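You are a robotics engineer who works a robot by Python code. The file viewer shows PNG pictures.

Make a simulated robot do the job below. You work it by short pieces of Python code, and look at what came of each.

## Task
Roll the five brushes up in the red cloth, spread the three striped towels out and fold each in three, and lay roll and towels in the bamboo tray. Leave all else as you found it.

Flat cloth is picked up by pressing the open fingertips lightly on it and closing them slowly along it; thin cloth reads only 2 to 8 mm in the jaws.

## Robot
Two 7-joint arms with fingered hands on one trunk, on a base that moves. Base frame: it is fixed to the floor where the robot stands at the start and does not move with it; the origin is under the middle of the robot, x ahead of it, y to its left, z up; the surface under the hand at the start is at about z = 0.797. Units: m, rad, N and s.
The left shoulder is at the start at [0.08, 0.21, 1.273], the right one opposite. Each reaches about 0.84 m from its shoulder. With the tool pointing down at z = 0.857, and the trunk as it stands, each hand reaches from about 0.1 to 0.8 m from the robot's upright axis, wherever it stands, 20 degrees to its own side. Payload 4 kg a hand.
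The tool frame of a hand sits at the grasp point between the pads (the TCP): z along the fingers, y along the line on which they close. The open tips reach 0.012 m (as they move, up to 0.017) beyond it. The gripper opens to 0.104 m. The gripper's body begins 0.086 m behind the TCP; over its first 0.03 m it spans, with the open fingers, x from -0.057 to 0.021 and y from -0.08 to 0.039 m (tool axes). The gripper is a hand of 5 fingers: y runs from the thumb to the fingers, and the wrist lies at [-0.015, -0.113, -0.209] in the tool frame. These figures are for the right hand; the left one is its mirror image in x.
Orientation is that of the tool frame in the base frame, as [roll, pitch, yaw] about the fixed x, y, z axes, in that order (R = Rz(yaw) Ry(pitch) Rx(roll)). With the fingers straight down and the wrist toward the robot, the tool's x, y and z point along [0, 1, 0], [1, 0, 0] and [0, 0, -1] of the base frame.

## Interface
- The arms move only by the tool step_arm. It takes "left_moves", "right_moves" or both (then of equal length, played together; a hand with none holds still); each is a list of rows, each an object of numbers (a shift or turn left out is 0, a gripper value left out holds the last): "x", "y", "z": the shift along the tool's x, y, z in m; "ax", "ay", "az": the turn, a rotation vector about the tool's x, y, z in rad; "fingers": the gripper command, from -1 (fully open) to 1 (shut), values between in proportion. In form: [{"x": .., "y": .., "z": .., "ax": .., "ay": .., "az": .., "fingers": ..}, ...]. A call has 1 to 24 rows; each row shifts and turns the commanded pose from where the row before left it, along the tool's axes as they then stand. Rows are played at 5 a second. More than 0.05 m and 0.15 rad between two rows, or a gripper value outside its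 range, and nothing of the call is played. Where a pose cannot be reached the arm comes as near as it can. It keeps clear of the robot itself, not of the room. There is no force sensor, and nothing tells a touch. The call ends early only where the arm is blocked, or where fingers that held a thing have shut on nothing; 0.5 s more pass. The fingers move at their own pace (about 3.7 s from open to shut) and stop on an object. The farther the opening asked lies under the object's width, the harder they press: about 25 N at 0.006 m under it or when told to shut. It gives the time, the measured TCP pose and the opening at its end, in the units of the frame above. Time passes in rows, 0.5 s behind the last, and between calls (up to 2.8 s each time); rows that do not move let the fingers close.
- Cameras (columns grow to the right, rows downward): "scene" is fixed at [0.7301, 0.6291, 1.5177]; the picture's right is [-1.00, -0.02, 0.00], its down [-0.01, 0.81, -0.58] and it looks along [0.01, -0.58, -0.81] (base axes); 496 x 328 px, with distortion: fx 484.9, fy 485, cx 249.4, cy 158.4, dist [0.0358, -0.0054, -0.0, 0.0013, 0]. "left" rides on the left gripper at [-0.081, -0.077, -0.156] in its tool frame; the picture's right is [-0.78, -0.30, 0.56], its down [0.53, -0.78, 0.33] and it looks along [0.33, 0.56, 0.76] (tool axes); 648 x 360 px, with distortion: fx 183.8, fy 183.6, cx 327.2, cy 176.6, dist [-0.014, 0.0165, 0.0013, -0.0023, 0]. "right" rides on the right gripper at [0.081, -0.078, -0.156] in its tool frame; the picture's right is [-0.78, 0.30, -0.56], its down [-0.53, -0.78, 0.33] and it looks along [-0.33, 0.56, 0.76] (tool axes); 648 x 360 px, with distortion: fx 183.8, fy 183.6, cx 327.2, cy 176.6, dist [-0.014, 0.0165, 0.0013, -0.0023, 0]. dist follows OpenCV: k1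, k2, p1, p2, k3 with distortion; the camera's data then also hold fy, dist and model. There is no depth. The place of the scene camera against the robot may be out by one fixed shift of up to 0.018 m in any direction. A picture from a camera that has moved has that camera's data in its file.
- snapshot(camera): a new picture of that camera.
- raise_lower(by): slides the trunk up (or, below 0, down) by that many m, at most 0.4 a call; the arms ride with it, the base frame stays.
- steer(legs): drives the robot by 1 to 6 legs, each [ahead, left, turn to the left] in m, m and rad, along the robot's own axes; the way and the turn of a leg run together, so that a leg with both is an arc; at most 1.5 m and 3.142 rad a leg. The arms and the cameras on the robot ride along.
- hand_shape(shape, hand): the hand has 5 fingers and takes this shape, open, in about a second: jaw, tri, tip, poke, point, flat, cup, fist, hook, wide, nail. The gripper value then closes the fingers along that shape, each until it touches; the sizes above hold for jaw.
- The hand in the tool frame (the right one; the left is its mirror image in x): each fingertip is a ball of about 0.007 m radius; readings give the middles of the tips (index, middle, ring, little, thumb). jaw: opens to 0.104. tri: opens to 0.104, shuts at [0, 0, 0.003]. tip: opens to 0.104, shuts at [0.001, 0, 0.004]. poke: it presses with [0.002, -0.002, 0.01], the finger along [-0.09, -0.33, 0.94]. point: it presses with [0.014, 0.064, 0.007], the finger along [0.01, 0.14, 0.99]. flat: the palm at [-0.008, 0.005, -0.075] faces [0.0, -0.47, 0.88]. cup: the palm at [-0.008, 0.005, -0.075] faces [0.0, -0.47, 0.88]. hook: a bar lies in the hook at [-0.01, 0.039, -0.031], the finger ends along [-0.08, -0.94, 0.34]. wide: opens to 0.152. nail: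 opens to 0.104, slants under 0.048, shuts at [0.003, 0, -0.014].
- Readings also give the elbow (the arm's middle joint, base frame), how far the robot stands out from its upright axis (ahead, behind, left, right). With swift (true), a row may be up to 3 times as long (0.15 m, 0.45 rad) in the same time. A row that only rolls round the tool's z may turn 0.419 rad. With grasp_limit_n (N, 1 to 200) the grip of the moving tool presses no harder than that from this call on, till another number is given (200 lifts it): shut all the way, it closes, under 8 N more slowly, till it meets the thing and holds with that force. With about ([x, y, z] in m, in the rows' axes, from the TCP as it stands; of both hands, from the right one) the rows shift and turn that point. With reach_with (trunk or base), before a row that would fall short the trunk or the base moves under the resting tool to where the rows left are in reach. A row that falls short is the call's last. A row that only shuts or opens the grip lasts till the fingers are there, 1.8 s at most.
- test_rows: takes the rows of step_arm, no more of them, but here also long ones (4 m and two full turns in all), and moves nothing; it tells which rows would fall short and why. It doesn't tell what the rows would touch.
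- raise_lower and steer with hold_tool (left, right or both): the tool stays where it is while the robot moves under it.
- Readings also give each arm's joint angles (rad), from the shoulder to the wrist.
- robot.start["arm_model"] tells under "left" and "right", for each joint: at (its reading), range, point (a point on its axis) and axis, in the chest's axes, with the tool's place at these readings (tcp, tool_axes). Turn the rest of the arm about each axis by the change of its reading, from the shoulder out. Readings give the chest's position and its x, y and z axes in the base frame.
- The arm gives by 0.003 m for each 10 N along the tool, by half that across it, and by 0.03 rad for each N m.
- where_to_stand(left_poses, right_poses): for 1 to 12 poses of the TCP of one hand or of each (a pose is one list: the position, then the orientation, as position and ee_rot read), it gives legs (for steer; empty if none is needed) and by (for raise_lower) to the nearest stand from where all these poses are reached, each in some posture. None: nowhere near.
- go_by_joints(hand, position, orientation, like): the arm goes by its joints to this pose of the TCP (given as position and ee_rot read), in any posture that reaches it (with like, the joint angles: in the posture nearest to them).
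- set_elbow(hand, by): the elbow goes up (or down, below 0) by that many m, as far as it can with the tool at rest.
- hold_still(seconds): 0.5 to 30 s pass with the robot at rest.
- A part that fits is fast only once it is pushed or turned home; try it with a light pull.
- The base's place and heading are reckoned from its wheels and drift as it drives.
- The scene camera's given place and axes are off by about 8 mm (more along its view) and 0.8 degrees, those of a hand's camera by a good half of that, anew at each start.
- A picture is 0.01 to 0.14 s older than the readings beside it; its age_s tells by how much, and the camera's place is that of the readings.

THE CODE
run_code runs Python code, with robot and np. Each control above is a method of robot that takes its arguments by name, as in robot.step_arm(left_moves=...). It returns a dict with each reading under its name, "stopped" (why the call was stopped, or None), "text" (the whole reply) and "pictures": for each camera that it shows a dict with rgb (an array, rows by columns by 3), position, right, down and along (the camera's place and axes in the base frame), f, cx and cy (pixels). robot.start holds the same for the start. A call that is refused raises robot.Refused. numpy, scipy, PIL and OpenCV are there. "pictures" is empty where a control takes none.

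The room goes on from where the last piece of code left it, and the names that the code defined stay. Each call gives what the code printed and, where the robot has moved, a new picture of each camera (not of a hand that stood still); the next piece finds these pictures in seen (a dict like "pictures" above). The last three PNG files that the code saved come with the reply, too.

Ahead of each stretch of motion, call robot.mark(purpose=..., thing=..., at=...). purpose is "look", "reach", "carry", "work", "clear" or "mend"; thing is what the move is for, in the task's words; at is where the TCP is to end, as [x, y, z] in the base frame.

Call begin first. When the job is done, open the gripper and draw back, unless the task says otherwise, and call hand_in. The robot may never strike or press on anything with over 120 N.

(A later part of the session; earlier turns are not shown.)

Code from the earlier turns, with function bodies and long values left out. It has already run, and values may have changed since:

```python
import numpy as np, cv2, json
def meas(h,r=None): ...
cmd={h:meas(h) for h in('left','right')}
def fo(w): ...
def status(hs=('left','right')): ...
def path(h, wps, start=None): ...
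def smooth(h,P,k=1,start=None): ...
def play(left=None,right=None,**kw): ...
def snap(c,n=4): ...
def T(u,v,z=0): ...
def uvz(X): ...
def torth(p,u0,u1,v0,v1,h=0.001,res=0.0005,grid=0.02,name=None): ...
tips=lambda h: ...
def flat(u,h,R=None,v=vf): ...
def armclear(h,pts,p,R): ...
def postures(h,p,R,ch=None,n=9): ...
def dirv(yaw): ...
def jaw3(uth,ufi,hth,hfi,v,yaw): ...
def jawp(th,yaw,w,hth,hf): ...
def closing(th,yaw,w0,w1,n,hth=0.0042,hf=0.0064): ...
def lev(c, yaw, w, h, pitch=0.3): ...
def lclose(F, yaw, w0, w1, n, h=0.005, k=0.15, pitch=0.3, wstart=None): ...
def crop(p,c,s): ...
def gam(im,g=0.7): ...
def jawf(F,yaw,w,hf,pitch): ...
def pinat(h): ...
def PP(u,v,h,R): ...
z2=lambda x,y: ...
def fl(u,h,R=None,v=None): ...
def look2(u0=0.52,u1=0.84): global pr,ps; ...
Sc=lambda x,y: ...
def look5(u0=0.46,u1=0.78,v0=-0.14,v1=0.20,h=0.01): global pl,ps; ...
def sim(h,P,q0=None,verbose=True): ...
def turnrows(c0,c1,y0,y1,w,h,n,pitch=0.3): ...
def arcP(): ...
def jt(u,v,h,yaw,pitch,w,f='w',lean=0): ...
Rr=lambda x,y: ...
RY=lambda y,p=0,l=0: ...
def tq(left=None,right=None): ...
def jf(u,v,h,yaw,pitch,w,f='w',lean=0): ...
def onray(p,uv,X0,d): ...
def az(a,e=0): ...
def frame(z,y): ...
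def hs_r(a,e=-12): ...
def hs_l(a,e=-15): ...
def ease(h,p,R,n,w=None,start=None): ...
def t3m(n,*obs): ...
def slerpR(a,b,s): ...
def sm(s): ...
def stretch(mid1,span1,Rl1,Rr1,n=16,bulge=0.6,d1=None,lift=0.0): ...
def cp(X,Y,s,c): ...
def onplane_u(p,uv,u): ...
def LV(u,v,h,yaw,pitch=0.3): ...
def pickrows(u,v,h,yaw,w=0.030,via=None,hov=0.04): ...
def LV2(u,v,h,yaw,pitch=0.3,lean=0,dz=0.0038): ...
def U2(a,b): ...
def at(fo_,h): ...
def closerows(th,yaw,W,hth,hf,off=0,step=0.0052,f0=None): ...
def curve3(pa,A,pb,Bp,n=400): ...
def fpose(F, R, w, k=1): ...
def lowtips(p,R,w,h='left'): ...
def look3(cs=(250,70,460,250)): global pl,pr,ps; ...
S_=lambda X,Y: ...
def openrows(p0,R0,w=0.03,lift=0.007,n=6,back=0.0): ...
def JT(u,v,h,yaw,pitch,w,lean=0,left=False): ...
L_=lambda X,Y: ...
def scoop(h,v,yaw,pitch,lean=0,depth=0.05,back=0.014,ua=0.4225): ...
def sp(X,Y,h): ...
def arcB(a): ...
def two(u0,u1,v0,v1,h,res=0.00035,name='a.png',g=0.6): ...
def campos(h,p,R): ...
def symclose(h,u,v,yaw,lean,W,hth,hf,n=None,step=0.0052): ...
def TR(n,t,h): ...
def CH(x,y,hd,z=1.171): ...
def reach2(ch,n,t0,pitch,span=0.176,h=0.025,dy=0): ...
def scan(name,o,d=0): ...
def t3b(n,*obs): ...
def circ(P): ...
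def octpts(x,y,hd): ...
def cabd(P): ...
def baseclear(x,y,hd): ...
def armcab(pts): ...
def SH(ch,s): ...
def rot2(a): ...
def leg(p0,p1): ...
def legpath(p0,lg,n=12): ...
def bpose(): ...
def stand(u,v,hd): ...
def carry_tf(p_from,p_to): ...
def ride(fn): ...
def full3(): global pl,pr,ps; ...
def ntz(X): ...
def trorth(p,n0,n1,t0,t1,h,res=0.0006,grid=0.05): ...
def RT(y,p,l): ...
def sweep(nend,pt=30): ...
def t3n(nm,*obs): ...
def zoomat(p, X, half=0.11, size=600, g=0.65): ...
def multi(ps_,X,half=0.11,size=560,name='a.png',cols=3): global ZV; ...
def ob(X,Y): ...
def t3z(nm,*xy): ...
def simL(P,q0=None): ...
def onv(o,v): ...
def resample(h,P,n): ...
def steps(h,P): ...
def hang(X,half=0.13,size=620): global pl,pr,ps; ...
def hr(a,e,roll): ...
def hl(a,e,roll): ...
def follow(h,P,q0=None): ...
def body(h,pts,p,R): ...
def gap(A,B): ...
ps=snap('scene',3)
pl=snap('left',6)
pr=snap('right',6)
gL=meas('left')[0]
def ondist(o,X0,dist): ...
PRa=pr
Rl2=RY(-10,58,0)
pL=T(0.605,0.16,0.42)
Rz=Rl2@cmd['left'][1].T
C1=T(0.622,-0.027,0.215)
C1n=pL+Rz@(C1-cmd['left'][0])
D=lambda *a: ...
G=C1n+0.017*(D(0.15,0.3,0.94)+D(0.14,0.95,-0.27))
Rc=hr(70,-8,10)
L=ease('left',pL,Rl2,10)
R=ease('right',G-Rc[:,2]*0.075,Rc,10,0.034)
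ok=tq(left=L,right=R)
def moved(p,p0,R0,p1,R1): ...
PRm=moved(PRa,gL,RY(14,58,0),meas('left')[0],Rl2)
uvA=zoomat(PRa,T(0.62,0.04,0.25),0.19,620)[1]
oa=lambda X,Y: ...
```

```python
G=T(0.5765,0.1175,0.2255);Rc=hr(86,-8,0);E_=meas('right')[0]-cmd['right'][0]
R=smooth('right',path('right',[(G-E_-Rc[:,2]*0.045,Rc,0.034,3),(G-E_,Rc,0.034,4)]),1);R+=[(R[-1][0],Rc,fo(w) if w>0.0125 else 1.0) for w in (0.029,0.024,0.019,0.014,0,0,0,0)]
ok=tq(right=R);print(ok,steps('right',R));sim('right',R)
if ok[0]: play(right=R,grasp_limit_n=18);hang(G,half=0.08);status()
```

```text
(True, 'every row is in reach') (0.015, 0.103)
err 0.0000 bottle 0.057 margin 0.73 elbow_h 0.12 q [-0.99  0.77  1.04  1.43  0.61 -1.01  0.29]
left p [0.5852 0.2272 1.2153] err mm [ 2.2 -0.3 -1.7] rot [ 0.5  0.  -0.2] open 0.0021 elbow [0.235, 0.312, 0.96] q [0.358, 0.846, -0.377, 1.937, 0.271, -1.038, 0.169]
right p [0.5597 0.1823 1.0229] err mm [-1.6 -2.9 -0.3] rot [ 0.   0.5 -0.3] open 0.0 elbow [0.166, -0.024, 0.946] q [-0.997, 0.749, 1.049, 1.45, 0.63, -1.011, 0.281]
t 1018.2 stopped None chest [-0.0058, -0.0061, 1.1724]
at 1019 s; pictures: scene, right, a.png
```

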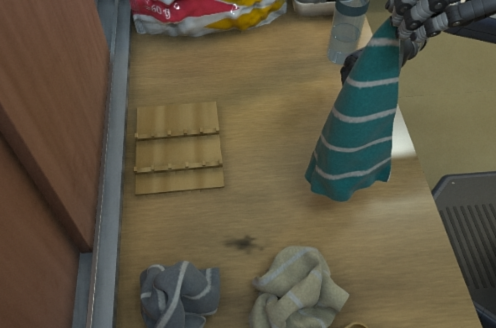

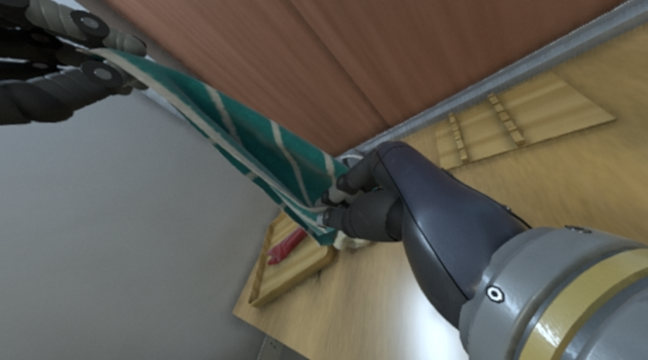

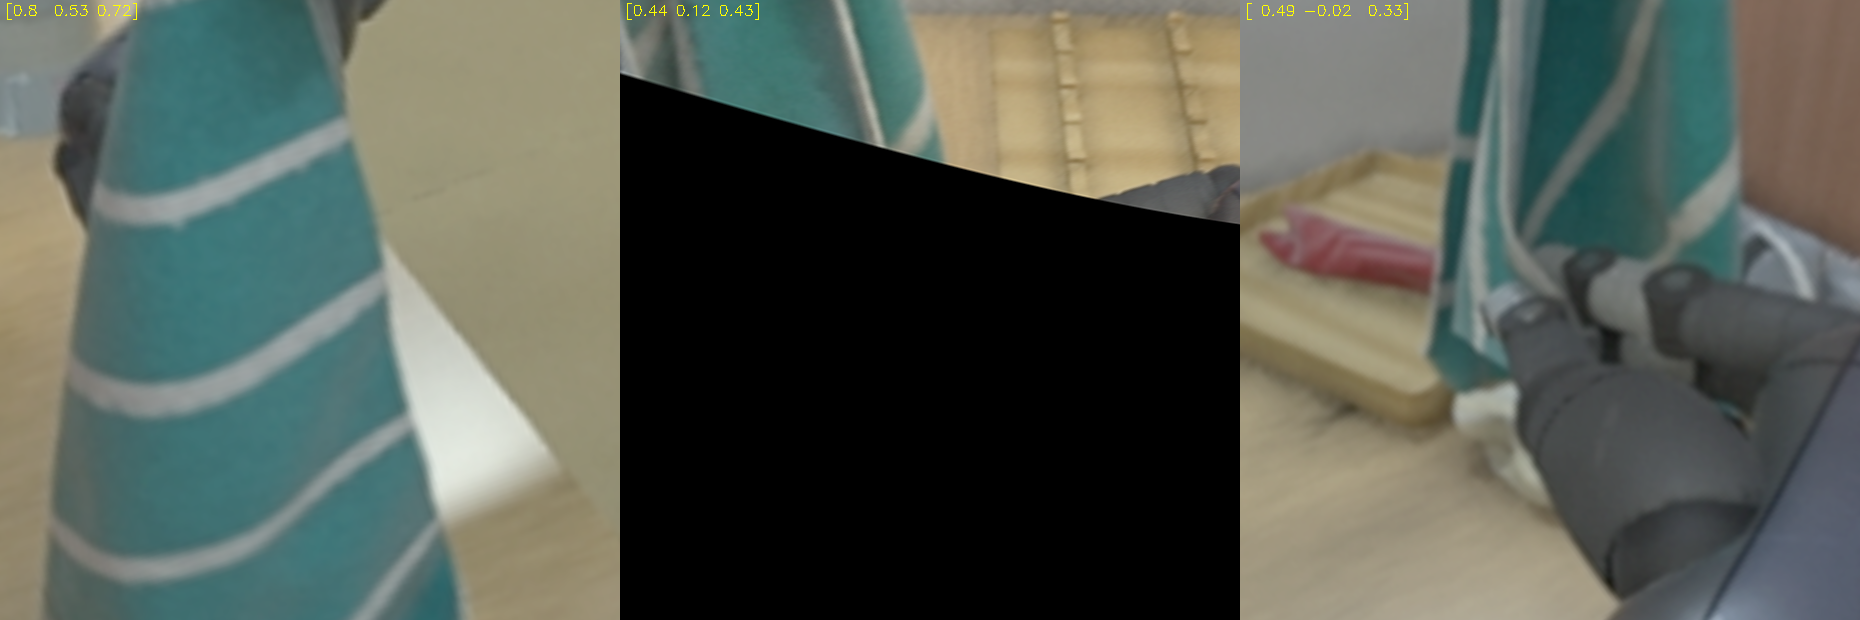

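```python
robot.mark(purpose='work',thing='teal striped towel: spread it out',at=list(T(0.47,0.035,0.32)))
ride(lambda:robot.raise_lower(by=0.10))
RlS=RY(-12,30,-6);RrS=RY(6,30,6)
L,R=stretch(T(0.47,0.035,0.32),0.198,RlS,RrS,n=18,bulge=0.0)
print(tq(left=L,right=R),steps('left',L),steps('right',R));simL(L);sim('right',R)
print([round(np.linalg.norm(a[0]-b[0]),3) for a,b in zip(L,R)])
```

```text
stopped None base [-0.01  -0.008] 6.1 chest z 1.2722
(True, 'every row is in reach') (0.018, 0.035) (0.016, 0.095)
L err 0.0000 cab 0.185 margin 0.27 elbow [0.13 0.25 0.18] [ 0.51  0.3  -0.5   2.29  0.36 -1.37  0.04]
err 0.0000 bottle 0.107 margin 0.33 elbow_h 0.19 q [-1.09  0.39  0.72  2.23 -0.29 -1.32  0.01]
[np.float64(0.198), np.float64(0.196), np.float64(0.193), np.float64(0.191), np.float64(0.189), np.float64(0.187), np.float64(0.185), np.float64(0.184), np.float64(0.184), np.float64(0.184), np.float64(0.185), np.float64(0.186), np.float64(0.188), np.float64(0.19), np.float64(0.192), np.float64(0.194), np.float64(0.196), np.float64(0.198)]
at 1021 s; pictures: scene, right, left
```

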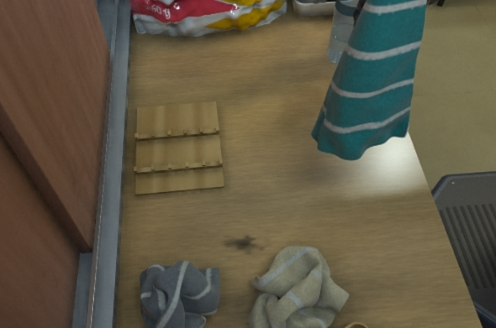

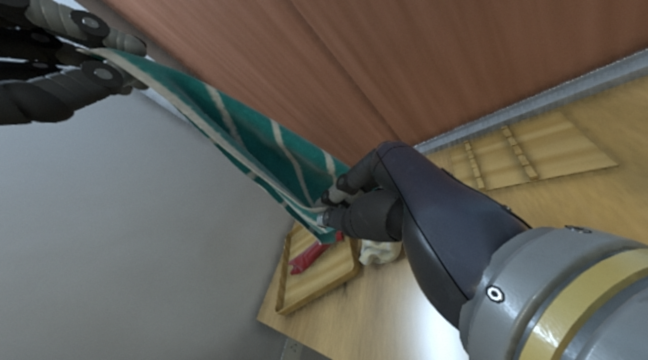

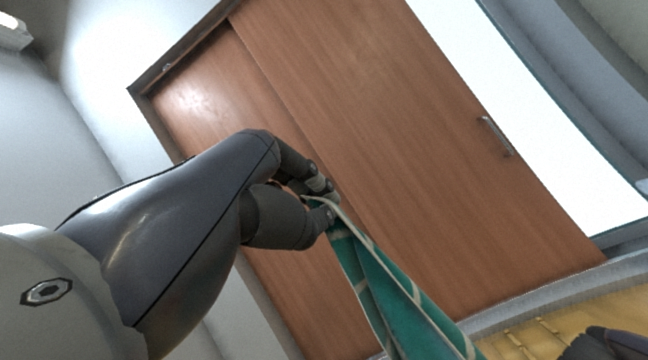

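```python
play(left=L,right=R);hang(T(0.47,0.035,0.18),half=0.19);status()
```

```text
left p [0.4526 0.1855 1.1172] err mm [ 0.8 -0.8  0.2] rot [ 0.2  0.  -0.1] open 0.0021 elbow [0.103, 0.258, 0.981] q [0.483, 0.302, -0.483, 2.295, 0.346, -1.381, 0.04]
right p [ 0.4724 -0.0131  1.1154] err mm [-1.8 -2.7 -1.6] rot [-0.1  0.3 -0.1] open 0.0 elbow [0.117, -0.116, 0.987] q [-1.073, 0.367, 0.714, 2.251, -0.269, -1.321, 0.017]
t 1028.5 stopped None chest [-0.0065, -0.0065, 1.2725]
at 1030 s; pictures: scene, right, left, a.png
```

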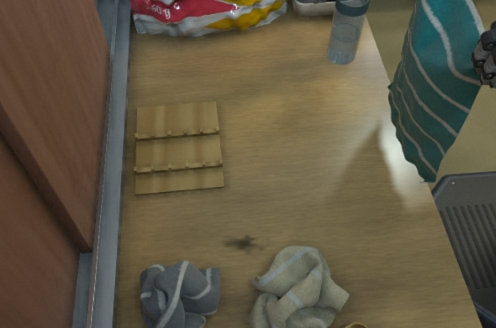

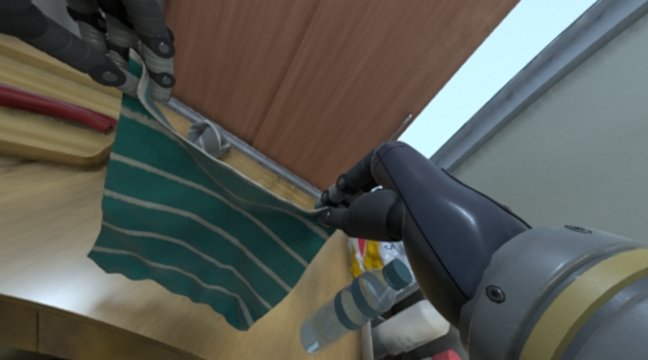

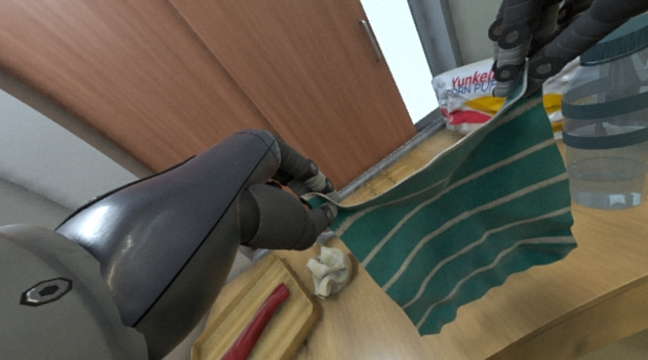

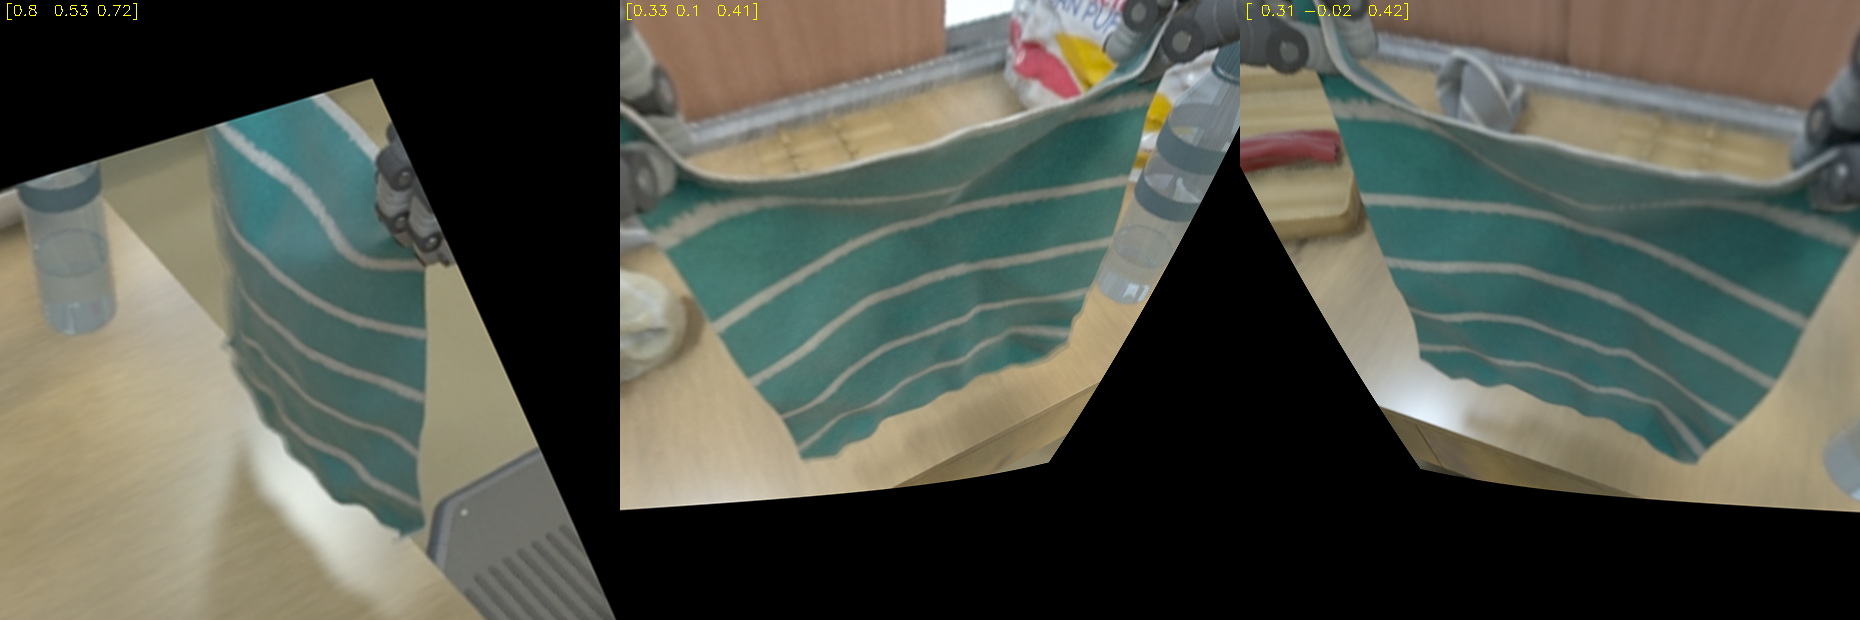

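```python
t3z('BL',(805,460),(1420,356),(424,527));t3z('BR',(1068,346),(1695,463))
for i,(a,b) in enumerate([((658,243),(1336,108)),((718,330),(1365,198)),((756,385),(1388,262)),((783,415),(1410,313)),((800,448),(1420,347))]): t3z('L stripe%d'%(i+1),a,b)
for i,(a,b) in enumerate([((1148,97),(1850,240)),((1130,182),(1803,325)),((1108,243),(1771,385)),((1088,292),(1738,425)),((1072,330),(1703,455))]): t3z('R stripe%d'%(i+1),a,b)
print(uvz(meas('left')[0]),uvz(meas('right')[0]))
multi([pl,pr],T(0.47,0.035,0.30),half=0.13,size=900,cols=2,name='b.png')
```

```text
BL [0.457 0.144 0.074] [1.6 1.6 0.3]
BR [ 0.448 -0.085  0.074] [1.5 1.5]
L stripe1 [0.474 0.143 0.289] [0.7 0.7]
L stripe2 [0.467 0.142 0.239] [1.1 1.1]
L stripe3 [0.463 0.142 0.188] [1.3 1.3]
L stripe4 [0.465 0.141 0.134] [1.5 1.5]
L stripe5 [0.46  0.142 0.087] [0.1 0.1]
R stripe1 [ 0.474 -0.088  0.283] [0.3 0.3]
R stripe2 [ 0.465 -0.091  0.236] [0. 0.]
R stripe3 [ 0.464 -0.098  0.18 ] [1.1 1.1]
R stripe4 [ 0.461 -0.097  0.128] [1.5 1.5]
R stripe5 [ 0.45  -0.086  0.093] [3.3 3.3]
[0.4707 0.1331 0.3202] [ 0.4679 -0.0665  0.3184]
at 1030 s; pictures: b.png
```

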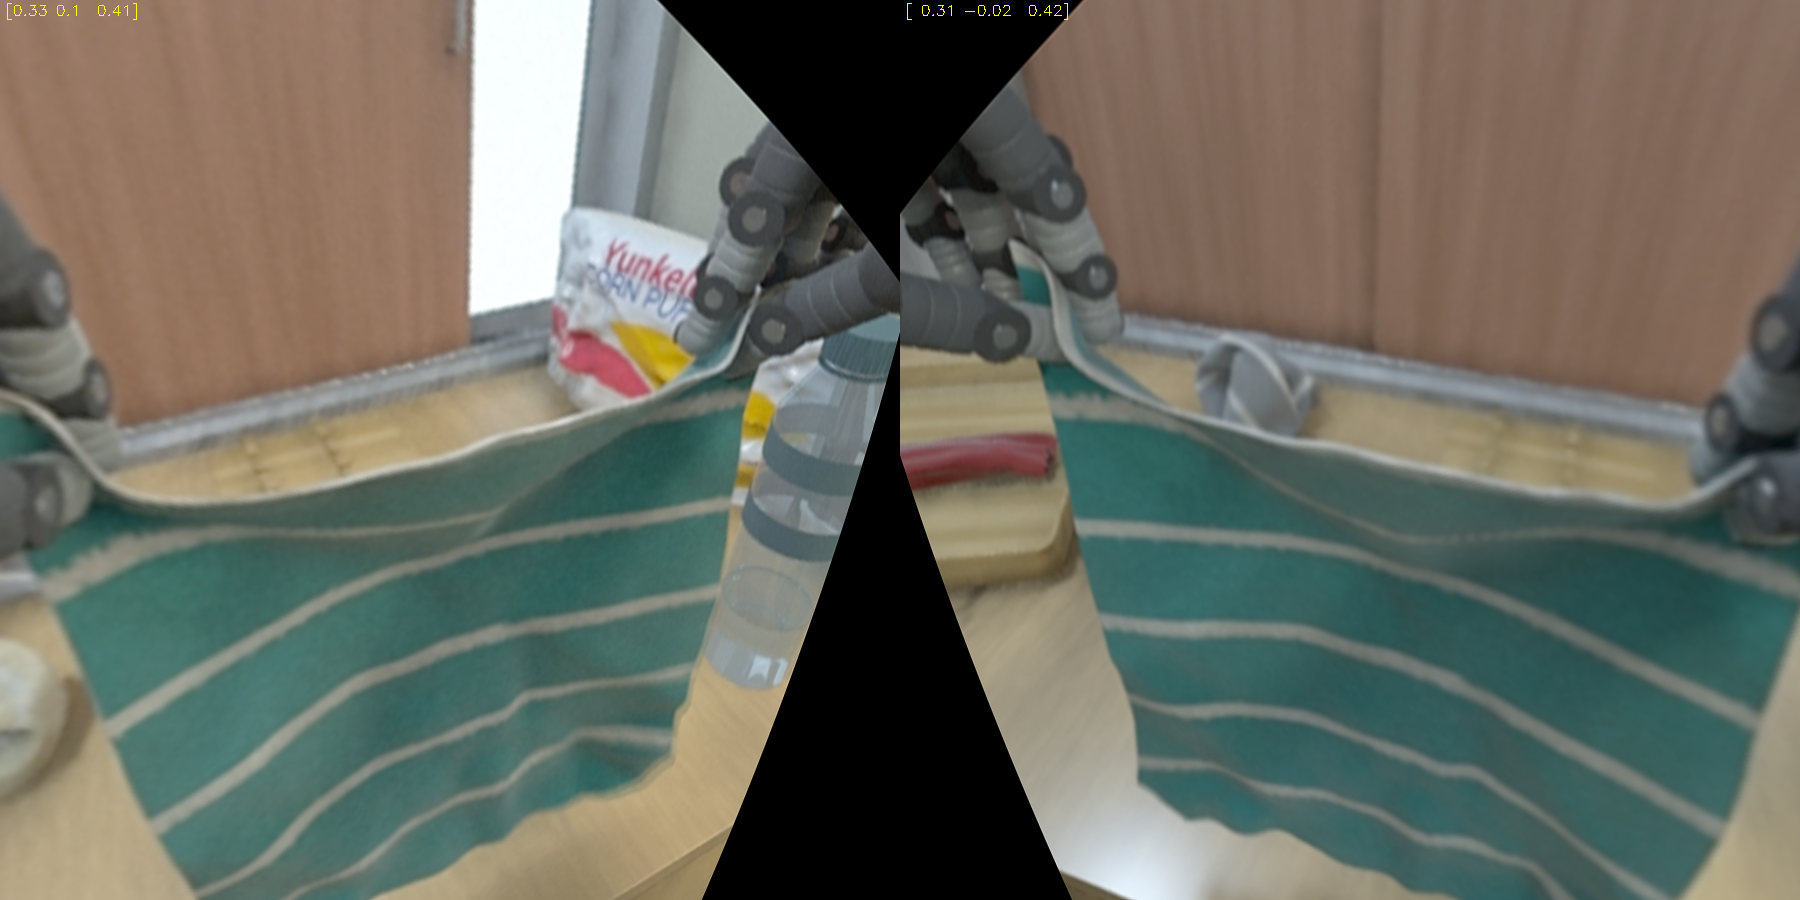

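```python
def pair(seq,vl,vr,k=1,yl=-12,yr=4,ll=-6,lr=6,EL_=np.zeros(3),ER_=np.zeros(3)):
    L=path('left',[(T(u,vl,h)-EL_,RY(yl,pt,ll),None,n) for u,h,pt,n in seq]);R=path('right',[(T(u,vr,h)-ER_,RY(yr,pt,lr),None,n) for u,h,pt,n in seq])
    return smooth('left',L,k),smooth('right',R,k)
VL,VR=0.139,-0.067;ELn=D(0.0005,0,0);ERn=D(-0.0012,-0.0015,-0.001)
seq=[(0.425,0.295,22,3),(0.408,0.245,16,3),(0.412,0.205,14,2),(0.47,0.185,12,3),(0.545,0.145,8,4),(0.592,0.098,4,3),(0.624,0.05,0,3),(0.642,0.022,-4,2),(0.648,0.016,-5,1)]
L,R=pair(seq,VL,VR,EL_=ELn,ER_=ERn)
print(len(L),tq(left=L,right=R),steps('left',L));simL(L);sim('right',R)
```

```text
24 (True, 'every row is in reach') (0.022, 0.047)
L err 0.0000 cab 0.200 margin 0.19 elbow [0.27 0.25 0.25] [ 0.18  0.78 -0.49  0.72  0.49 -0.89 -0.08]
err 0.0000 bottle 0.049 margin 0.27 elbow_h 0.18 q [-0.46  0.86  0.73  0.65 -0.4  -0.84 -0.06]
at 1030 s; pictures: scene
```

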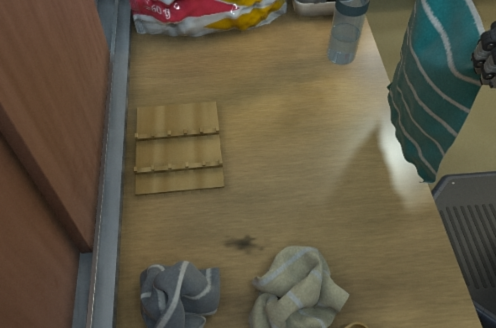

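```python
seq=[(0.42,0.30,22,3),(0.402,0.25,17,3),(0.408,0.205,14,2),(0.47,0.185,12,3),(0.545,0.145,8,4),(0.592,0.098,4,3),(0.624,0.05,0,3),(0.642,0.022,-4,2),(0.648,0.016,-5,1)]
L,R=pair(seq,VL,VR,EL_=ELn,ER_=ERn);ok=tq(left=L,right=R);print(ok)
robot.mark(purpose='work',thing='teal striped towel: spread it flat on the table',at=list(T(0.648,0.036,0.016)))
if ok[0]:
    play(left=L,right=R);look3((250,60,490,260));status()
```

```text
(True, 'every row is in reach')
left p [0.6262 0.2105 0.8119] err mm [-1.4 -0.9 -1.1] rot [ 0.2 -0.1 -0.3] open 0.0018 elbow [0.233, 0.277, 1.045] q [0.19, 0.771, -0.518, 0.75, 0.489, -0.908, -0.054]
right p [0.6518 0.0078 0.8139] err mm [-0.6 -0.6 -0.1] rot [-0.2  0.3 -0.2] open 0.0 elbow [0.264, -0.076, 1.063] q [-0.489, 0.848, 0.768, 0.695, -0.398, -0.85, -0.089]
t 1035.1 stopped None chest [-0.0047, -0.0063, 1.2724]
at 1036 s; pictures: scene, right, left, a.png, b.png, c.png
```

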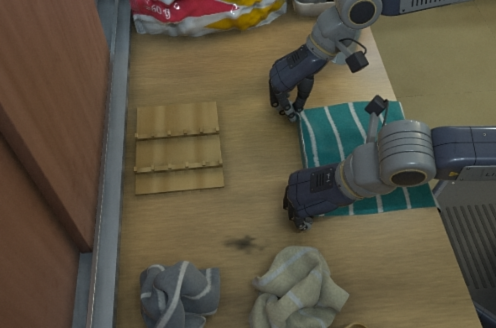

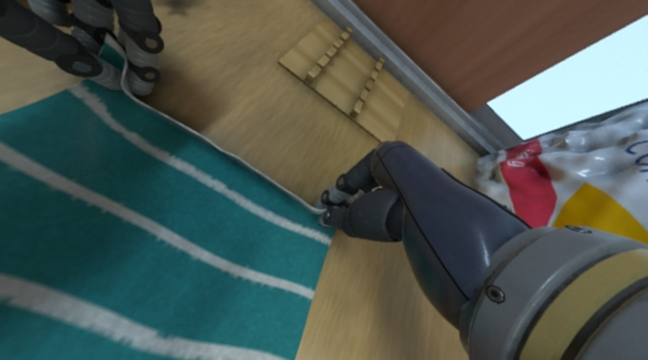

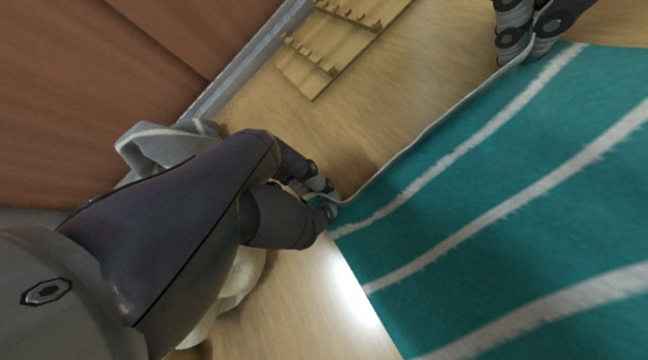

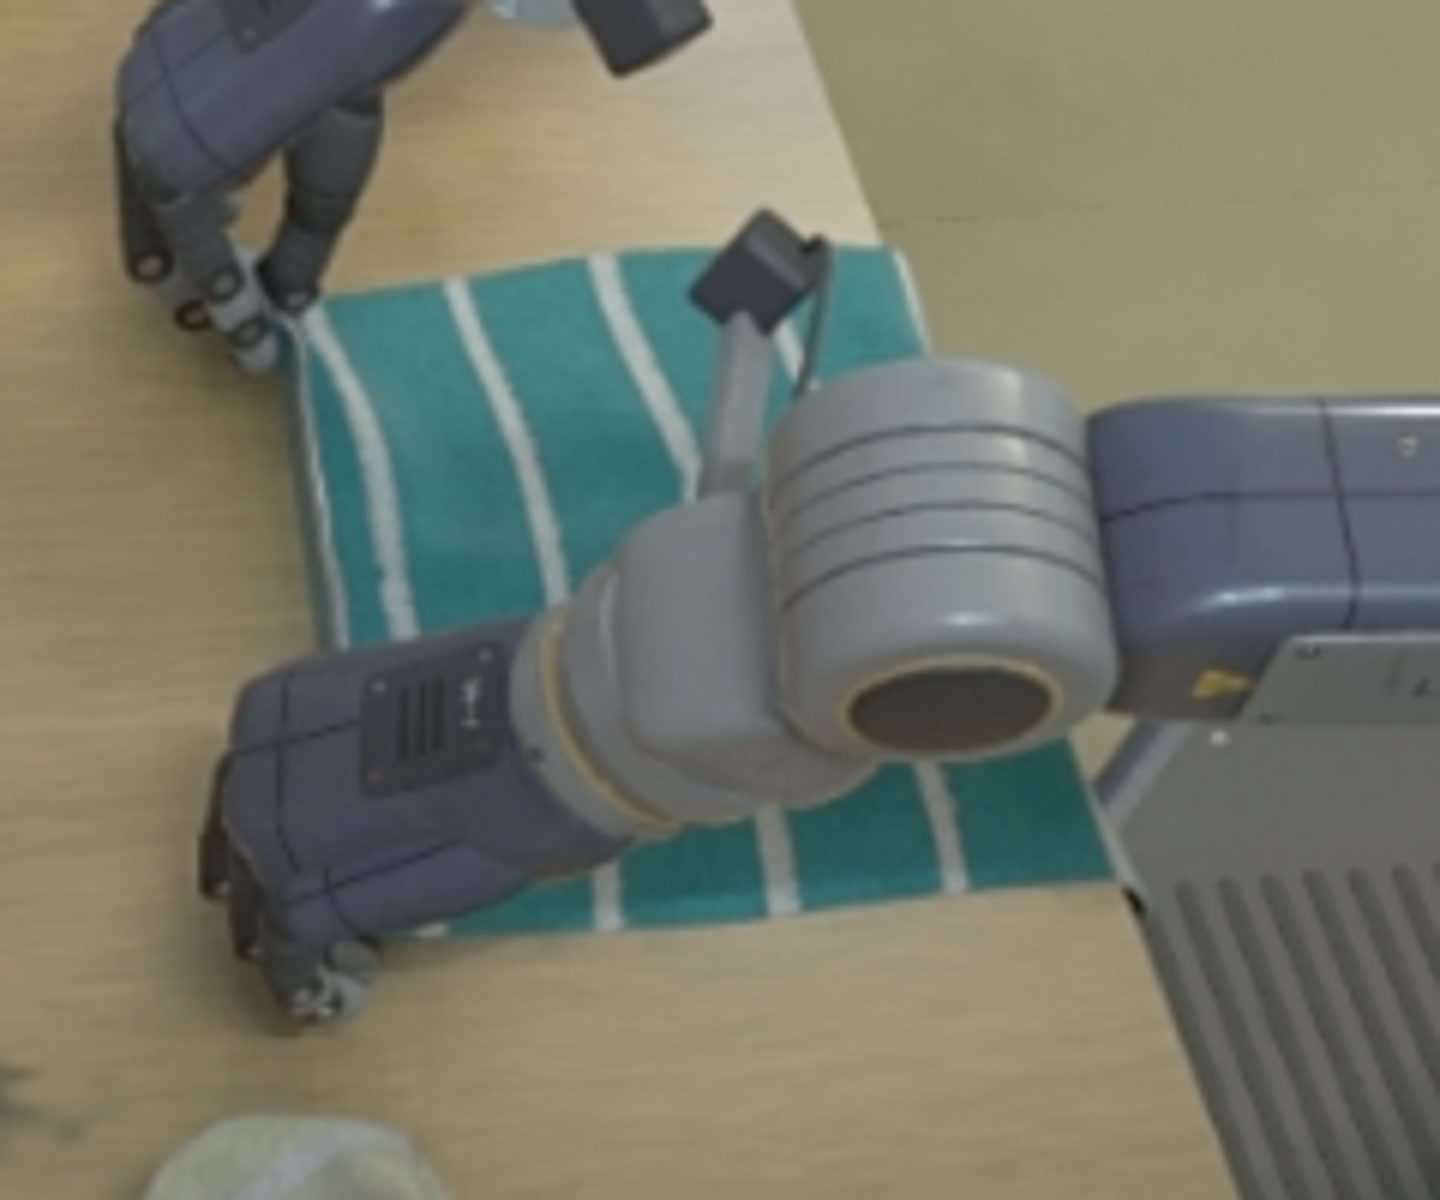

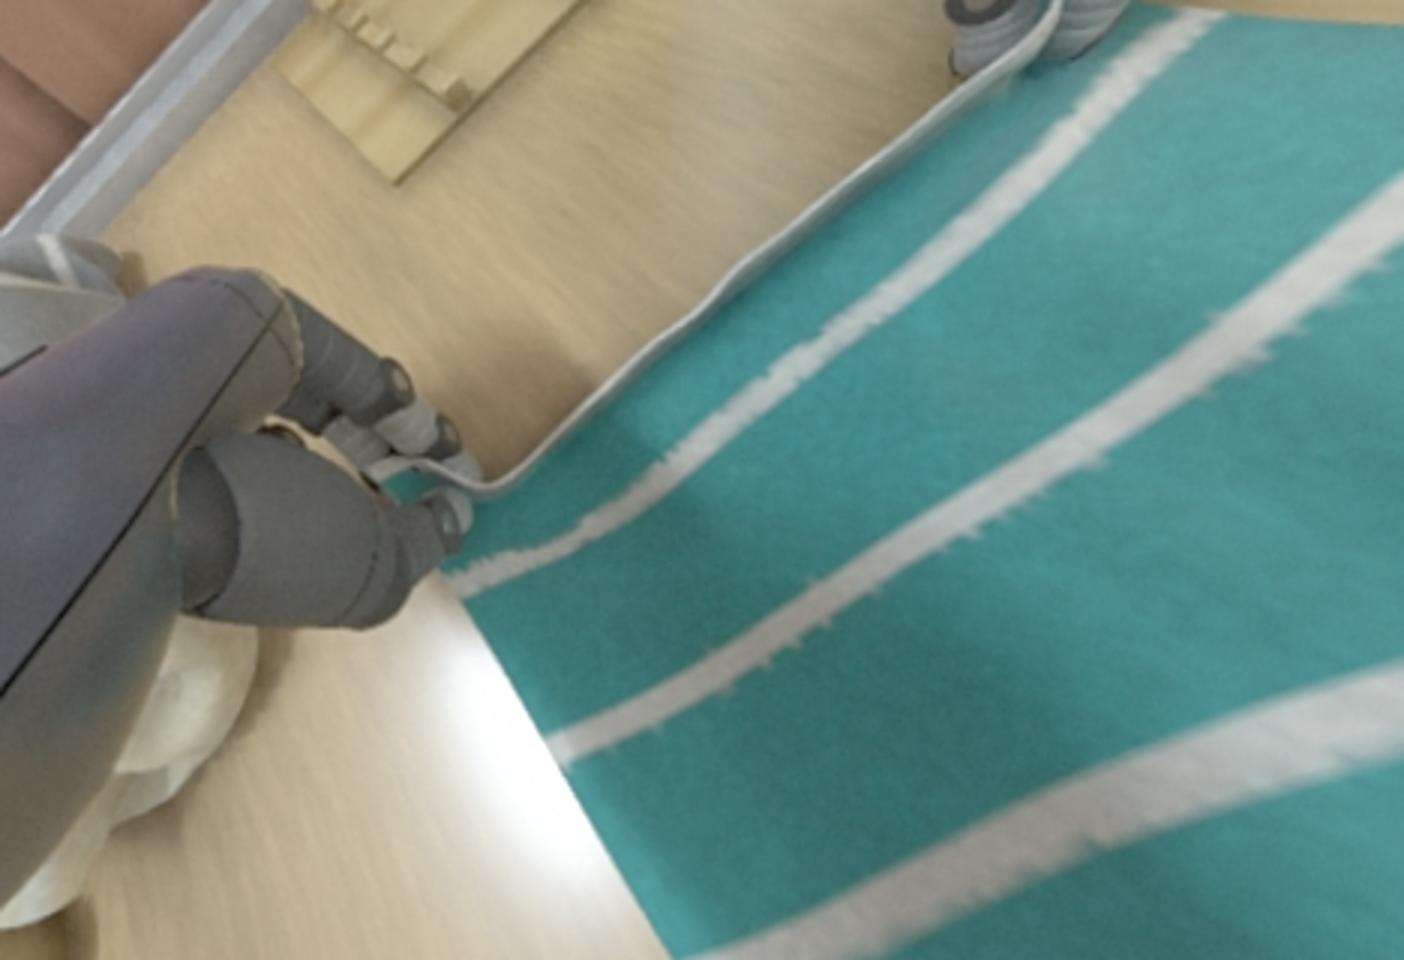

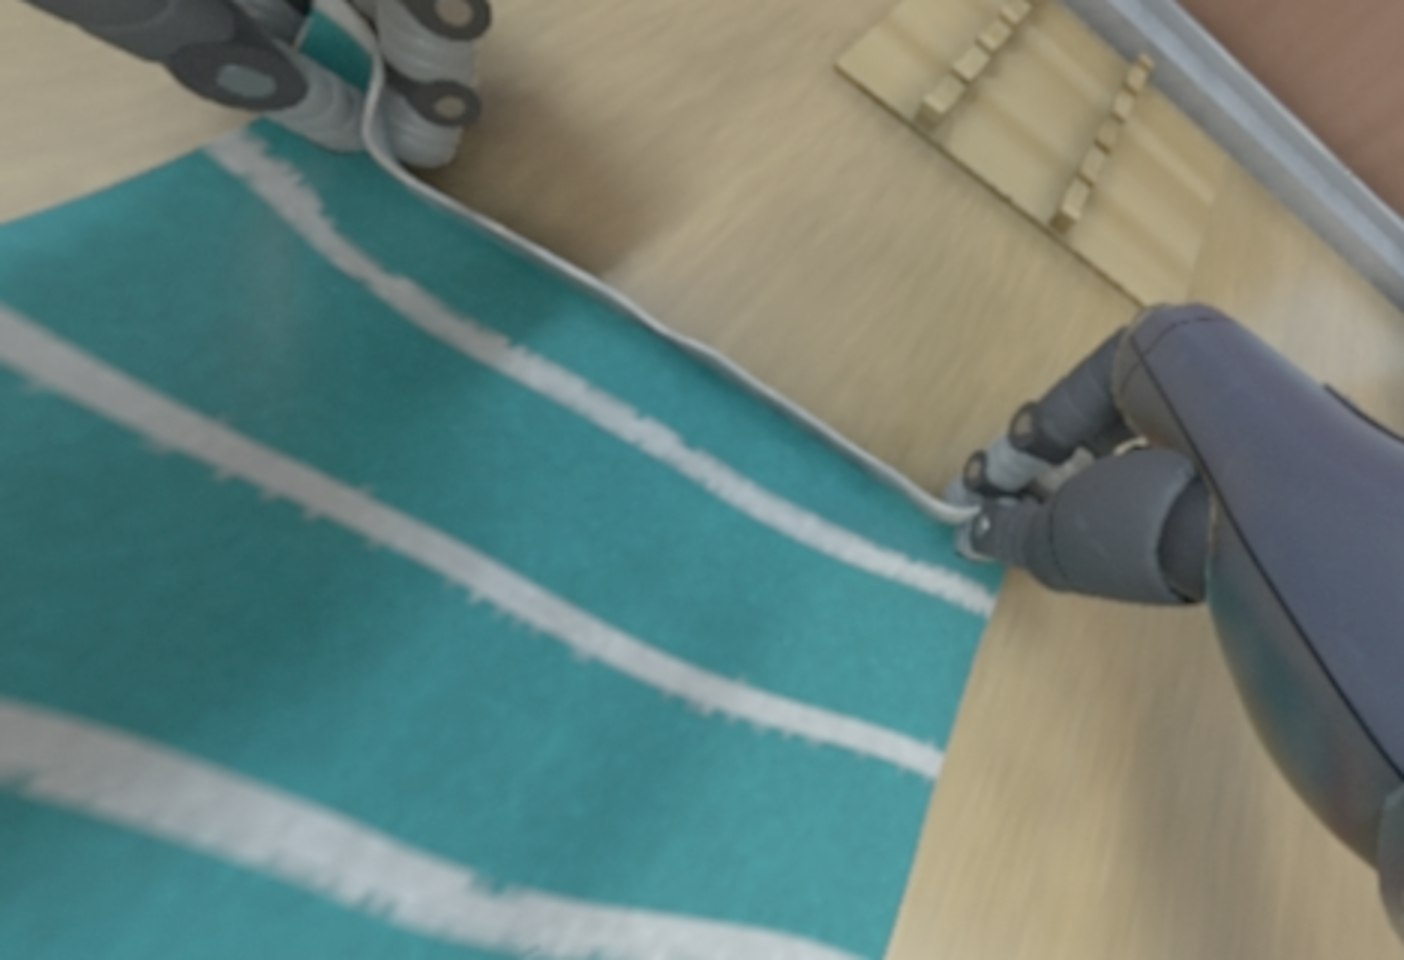

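```python
im=torth(ps,0.38,0.70,-0.14,0.20,0.003,res=0.0003,name='a.png')
```

```text
at 1036 s; pictures: a.png
```

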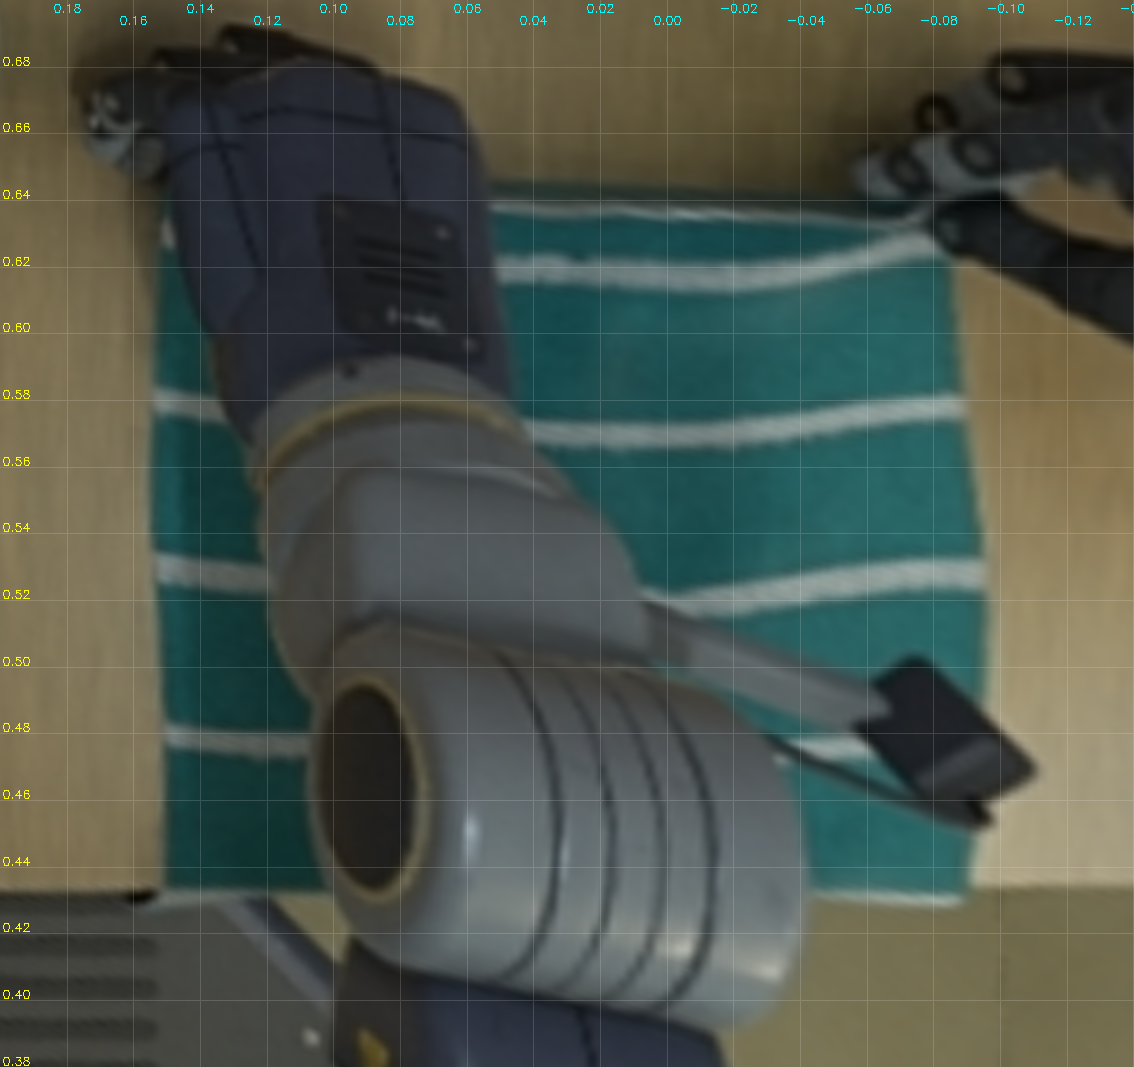

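```python
seq=[(0.658,0.016,0,1),(0.670,0.016,6,2),(0.670,0.016,6,3)]
L,R=pair(seq,VL,VR,k=0,EL_=ELn,ER_=ERn);ok=tq(left=L,right=R);print(ok)
if ok[0]: play(left=L,right=R)
ps=snap('scene',3);im=torth(ps,0.38,0.70,-0.14,0.20,0.003,res=0.0004,name='a.png')
seq=[(0.655,0.05,8,2),(0.616,0.10,10,3),(0.572,0.148,13,3),(0.525,0.180,16,3),(0.50,0.184,18,1),(0.47,0.163,20,3),(0.44,0.135,22,2),(0.412,0.108,22,3)]
L,R=pair(seq,VL,VR,EL_=ELn,ER_=ERn);ok=tq(left=L,right=R);print(len(L),ok);simL(L);sim('right',R)
```

```text
(True, 'every row is in reach')
20 (True, 'every row is in reach')
L err 0.0000 cab 0.201 margin 0.50 elbow [-0.05  0.15  0.21] [ 0.49 -0.4  -0.3   2.06  0.52 -0.82 -0.65]
err 0.0000 bottle 0.047 margin 0.56 elbow_h 0.18 q [-1.19 -0.32  0.48  2.   -0.51 -0.88  0.9 ]
at 1037 s; pictures: scene, right, left, a.png
```

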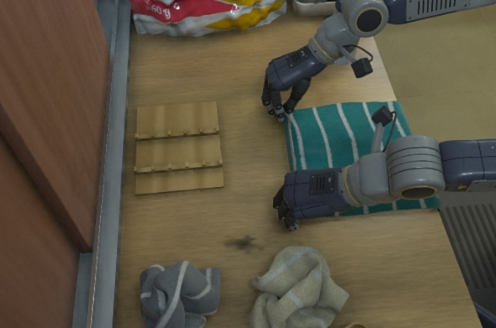

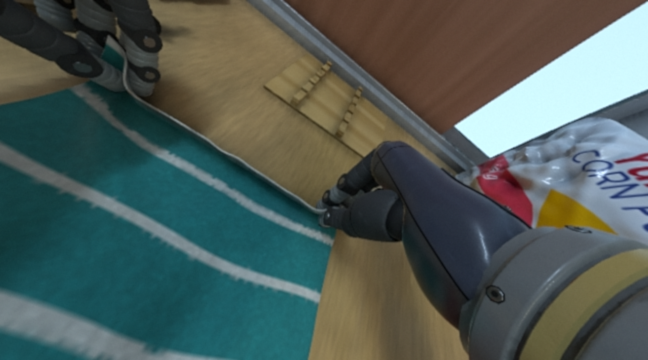

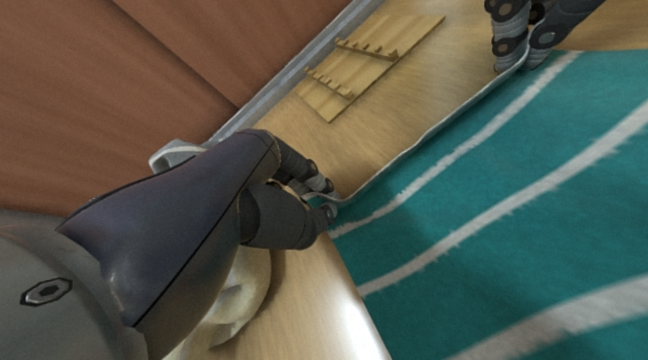

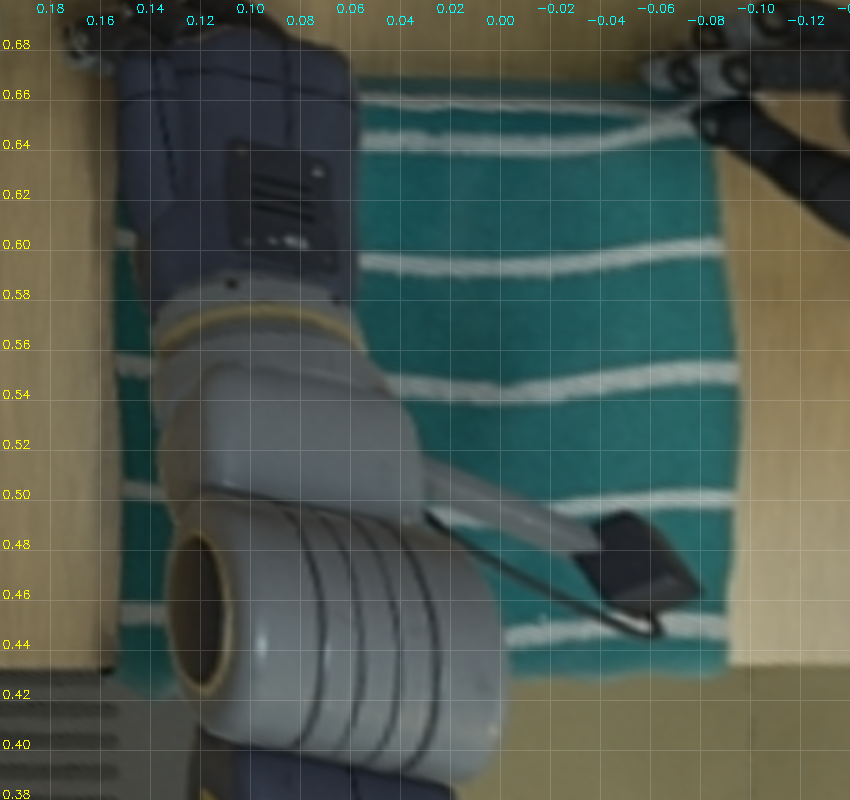

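```python
robot.mark(purpose='work',thing='teal striped towel: fold in three',at=list(T(0.412,0.036,0.108)))
play(left=L,right=R);look3((300,60,496,240));status()
im=torth(ps,0.36,0.56,-0.14,0.20,0.008,res=0.0003,name='a.png')
```

```text
left p [0.3922 0.1837 0.906 ] err mm [-0.9 -1.   1. ] rot [ 0.7 -0.1 -0.4] open 0.0015 elbow [-0.062, 0.133, 1.004] q [0.55, -0.401, -0.346, 2.065, 0.504, -0.841, -0.646]
right p [ 0.4173 -0.0204  0.9047] err mm [-0.7 -2.1 -1.3] rot [-0.   0.6  0.1] open 0.0 elbow [0.058, -0.321, 0.996] q [-1.246, -0.347, 0.525, 2.002, -0.503, -0.867, 0.932]
t 1042.5 stopped None chest [-0.0074, -0.0076, 1.2725]
at 1043 s; pictures: scene, right, left, b.png, c.png, a.png
```

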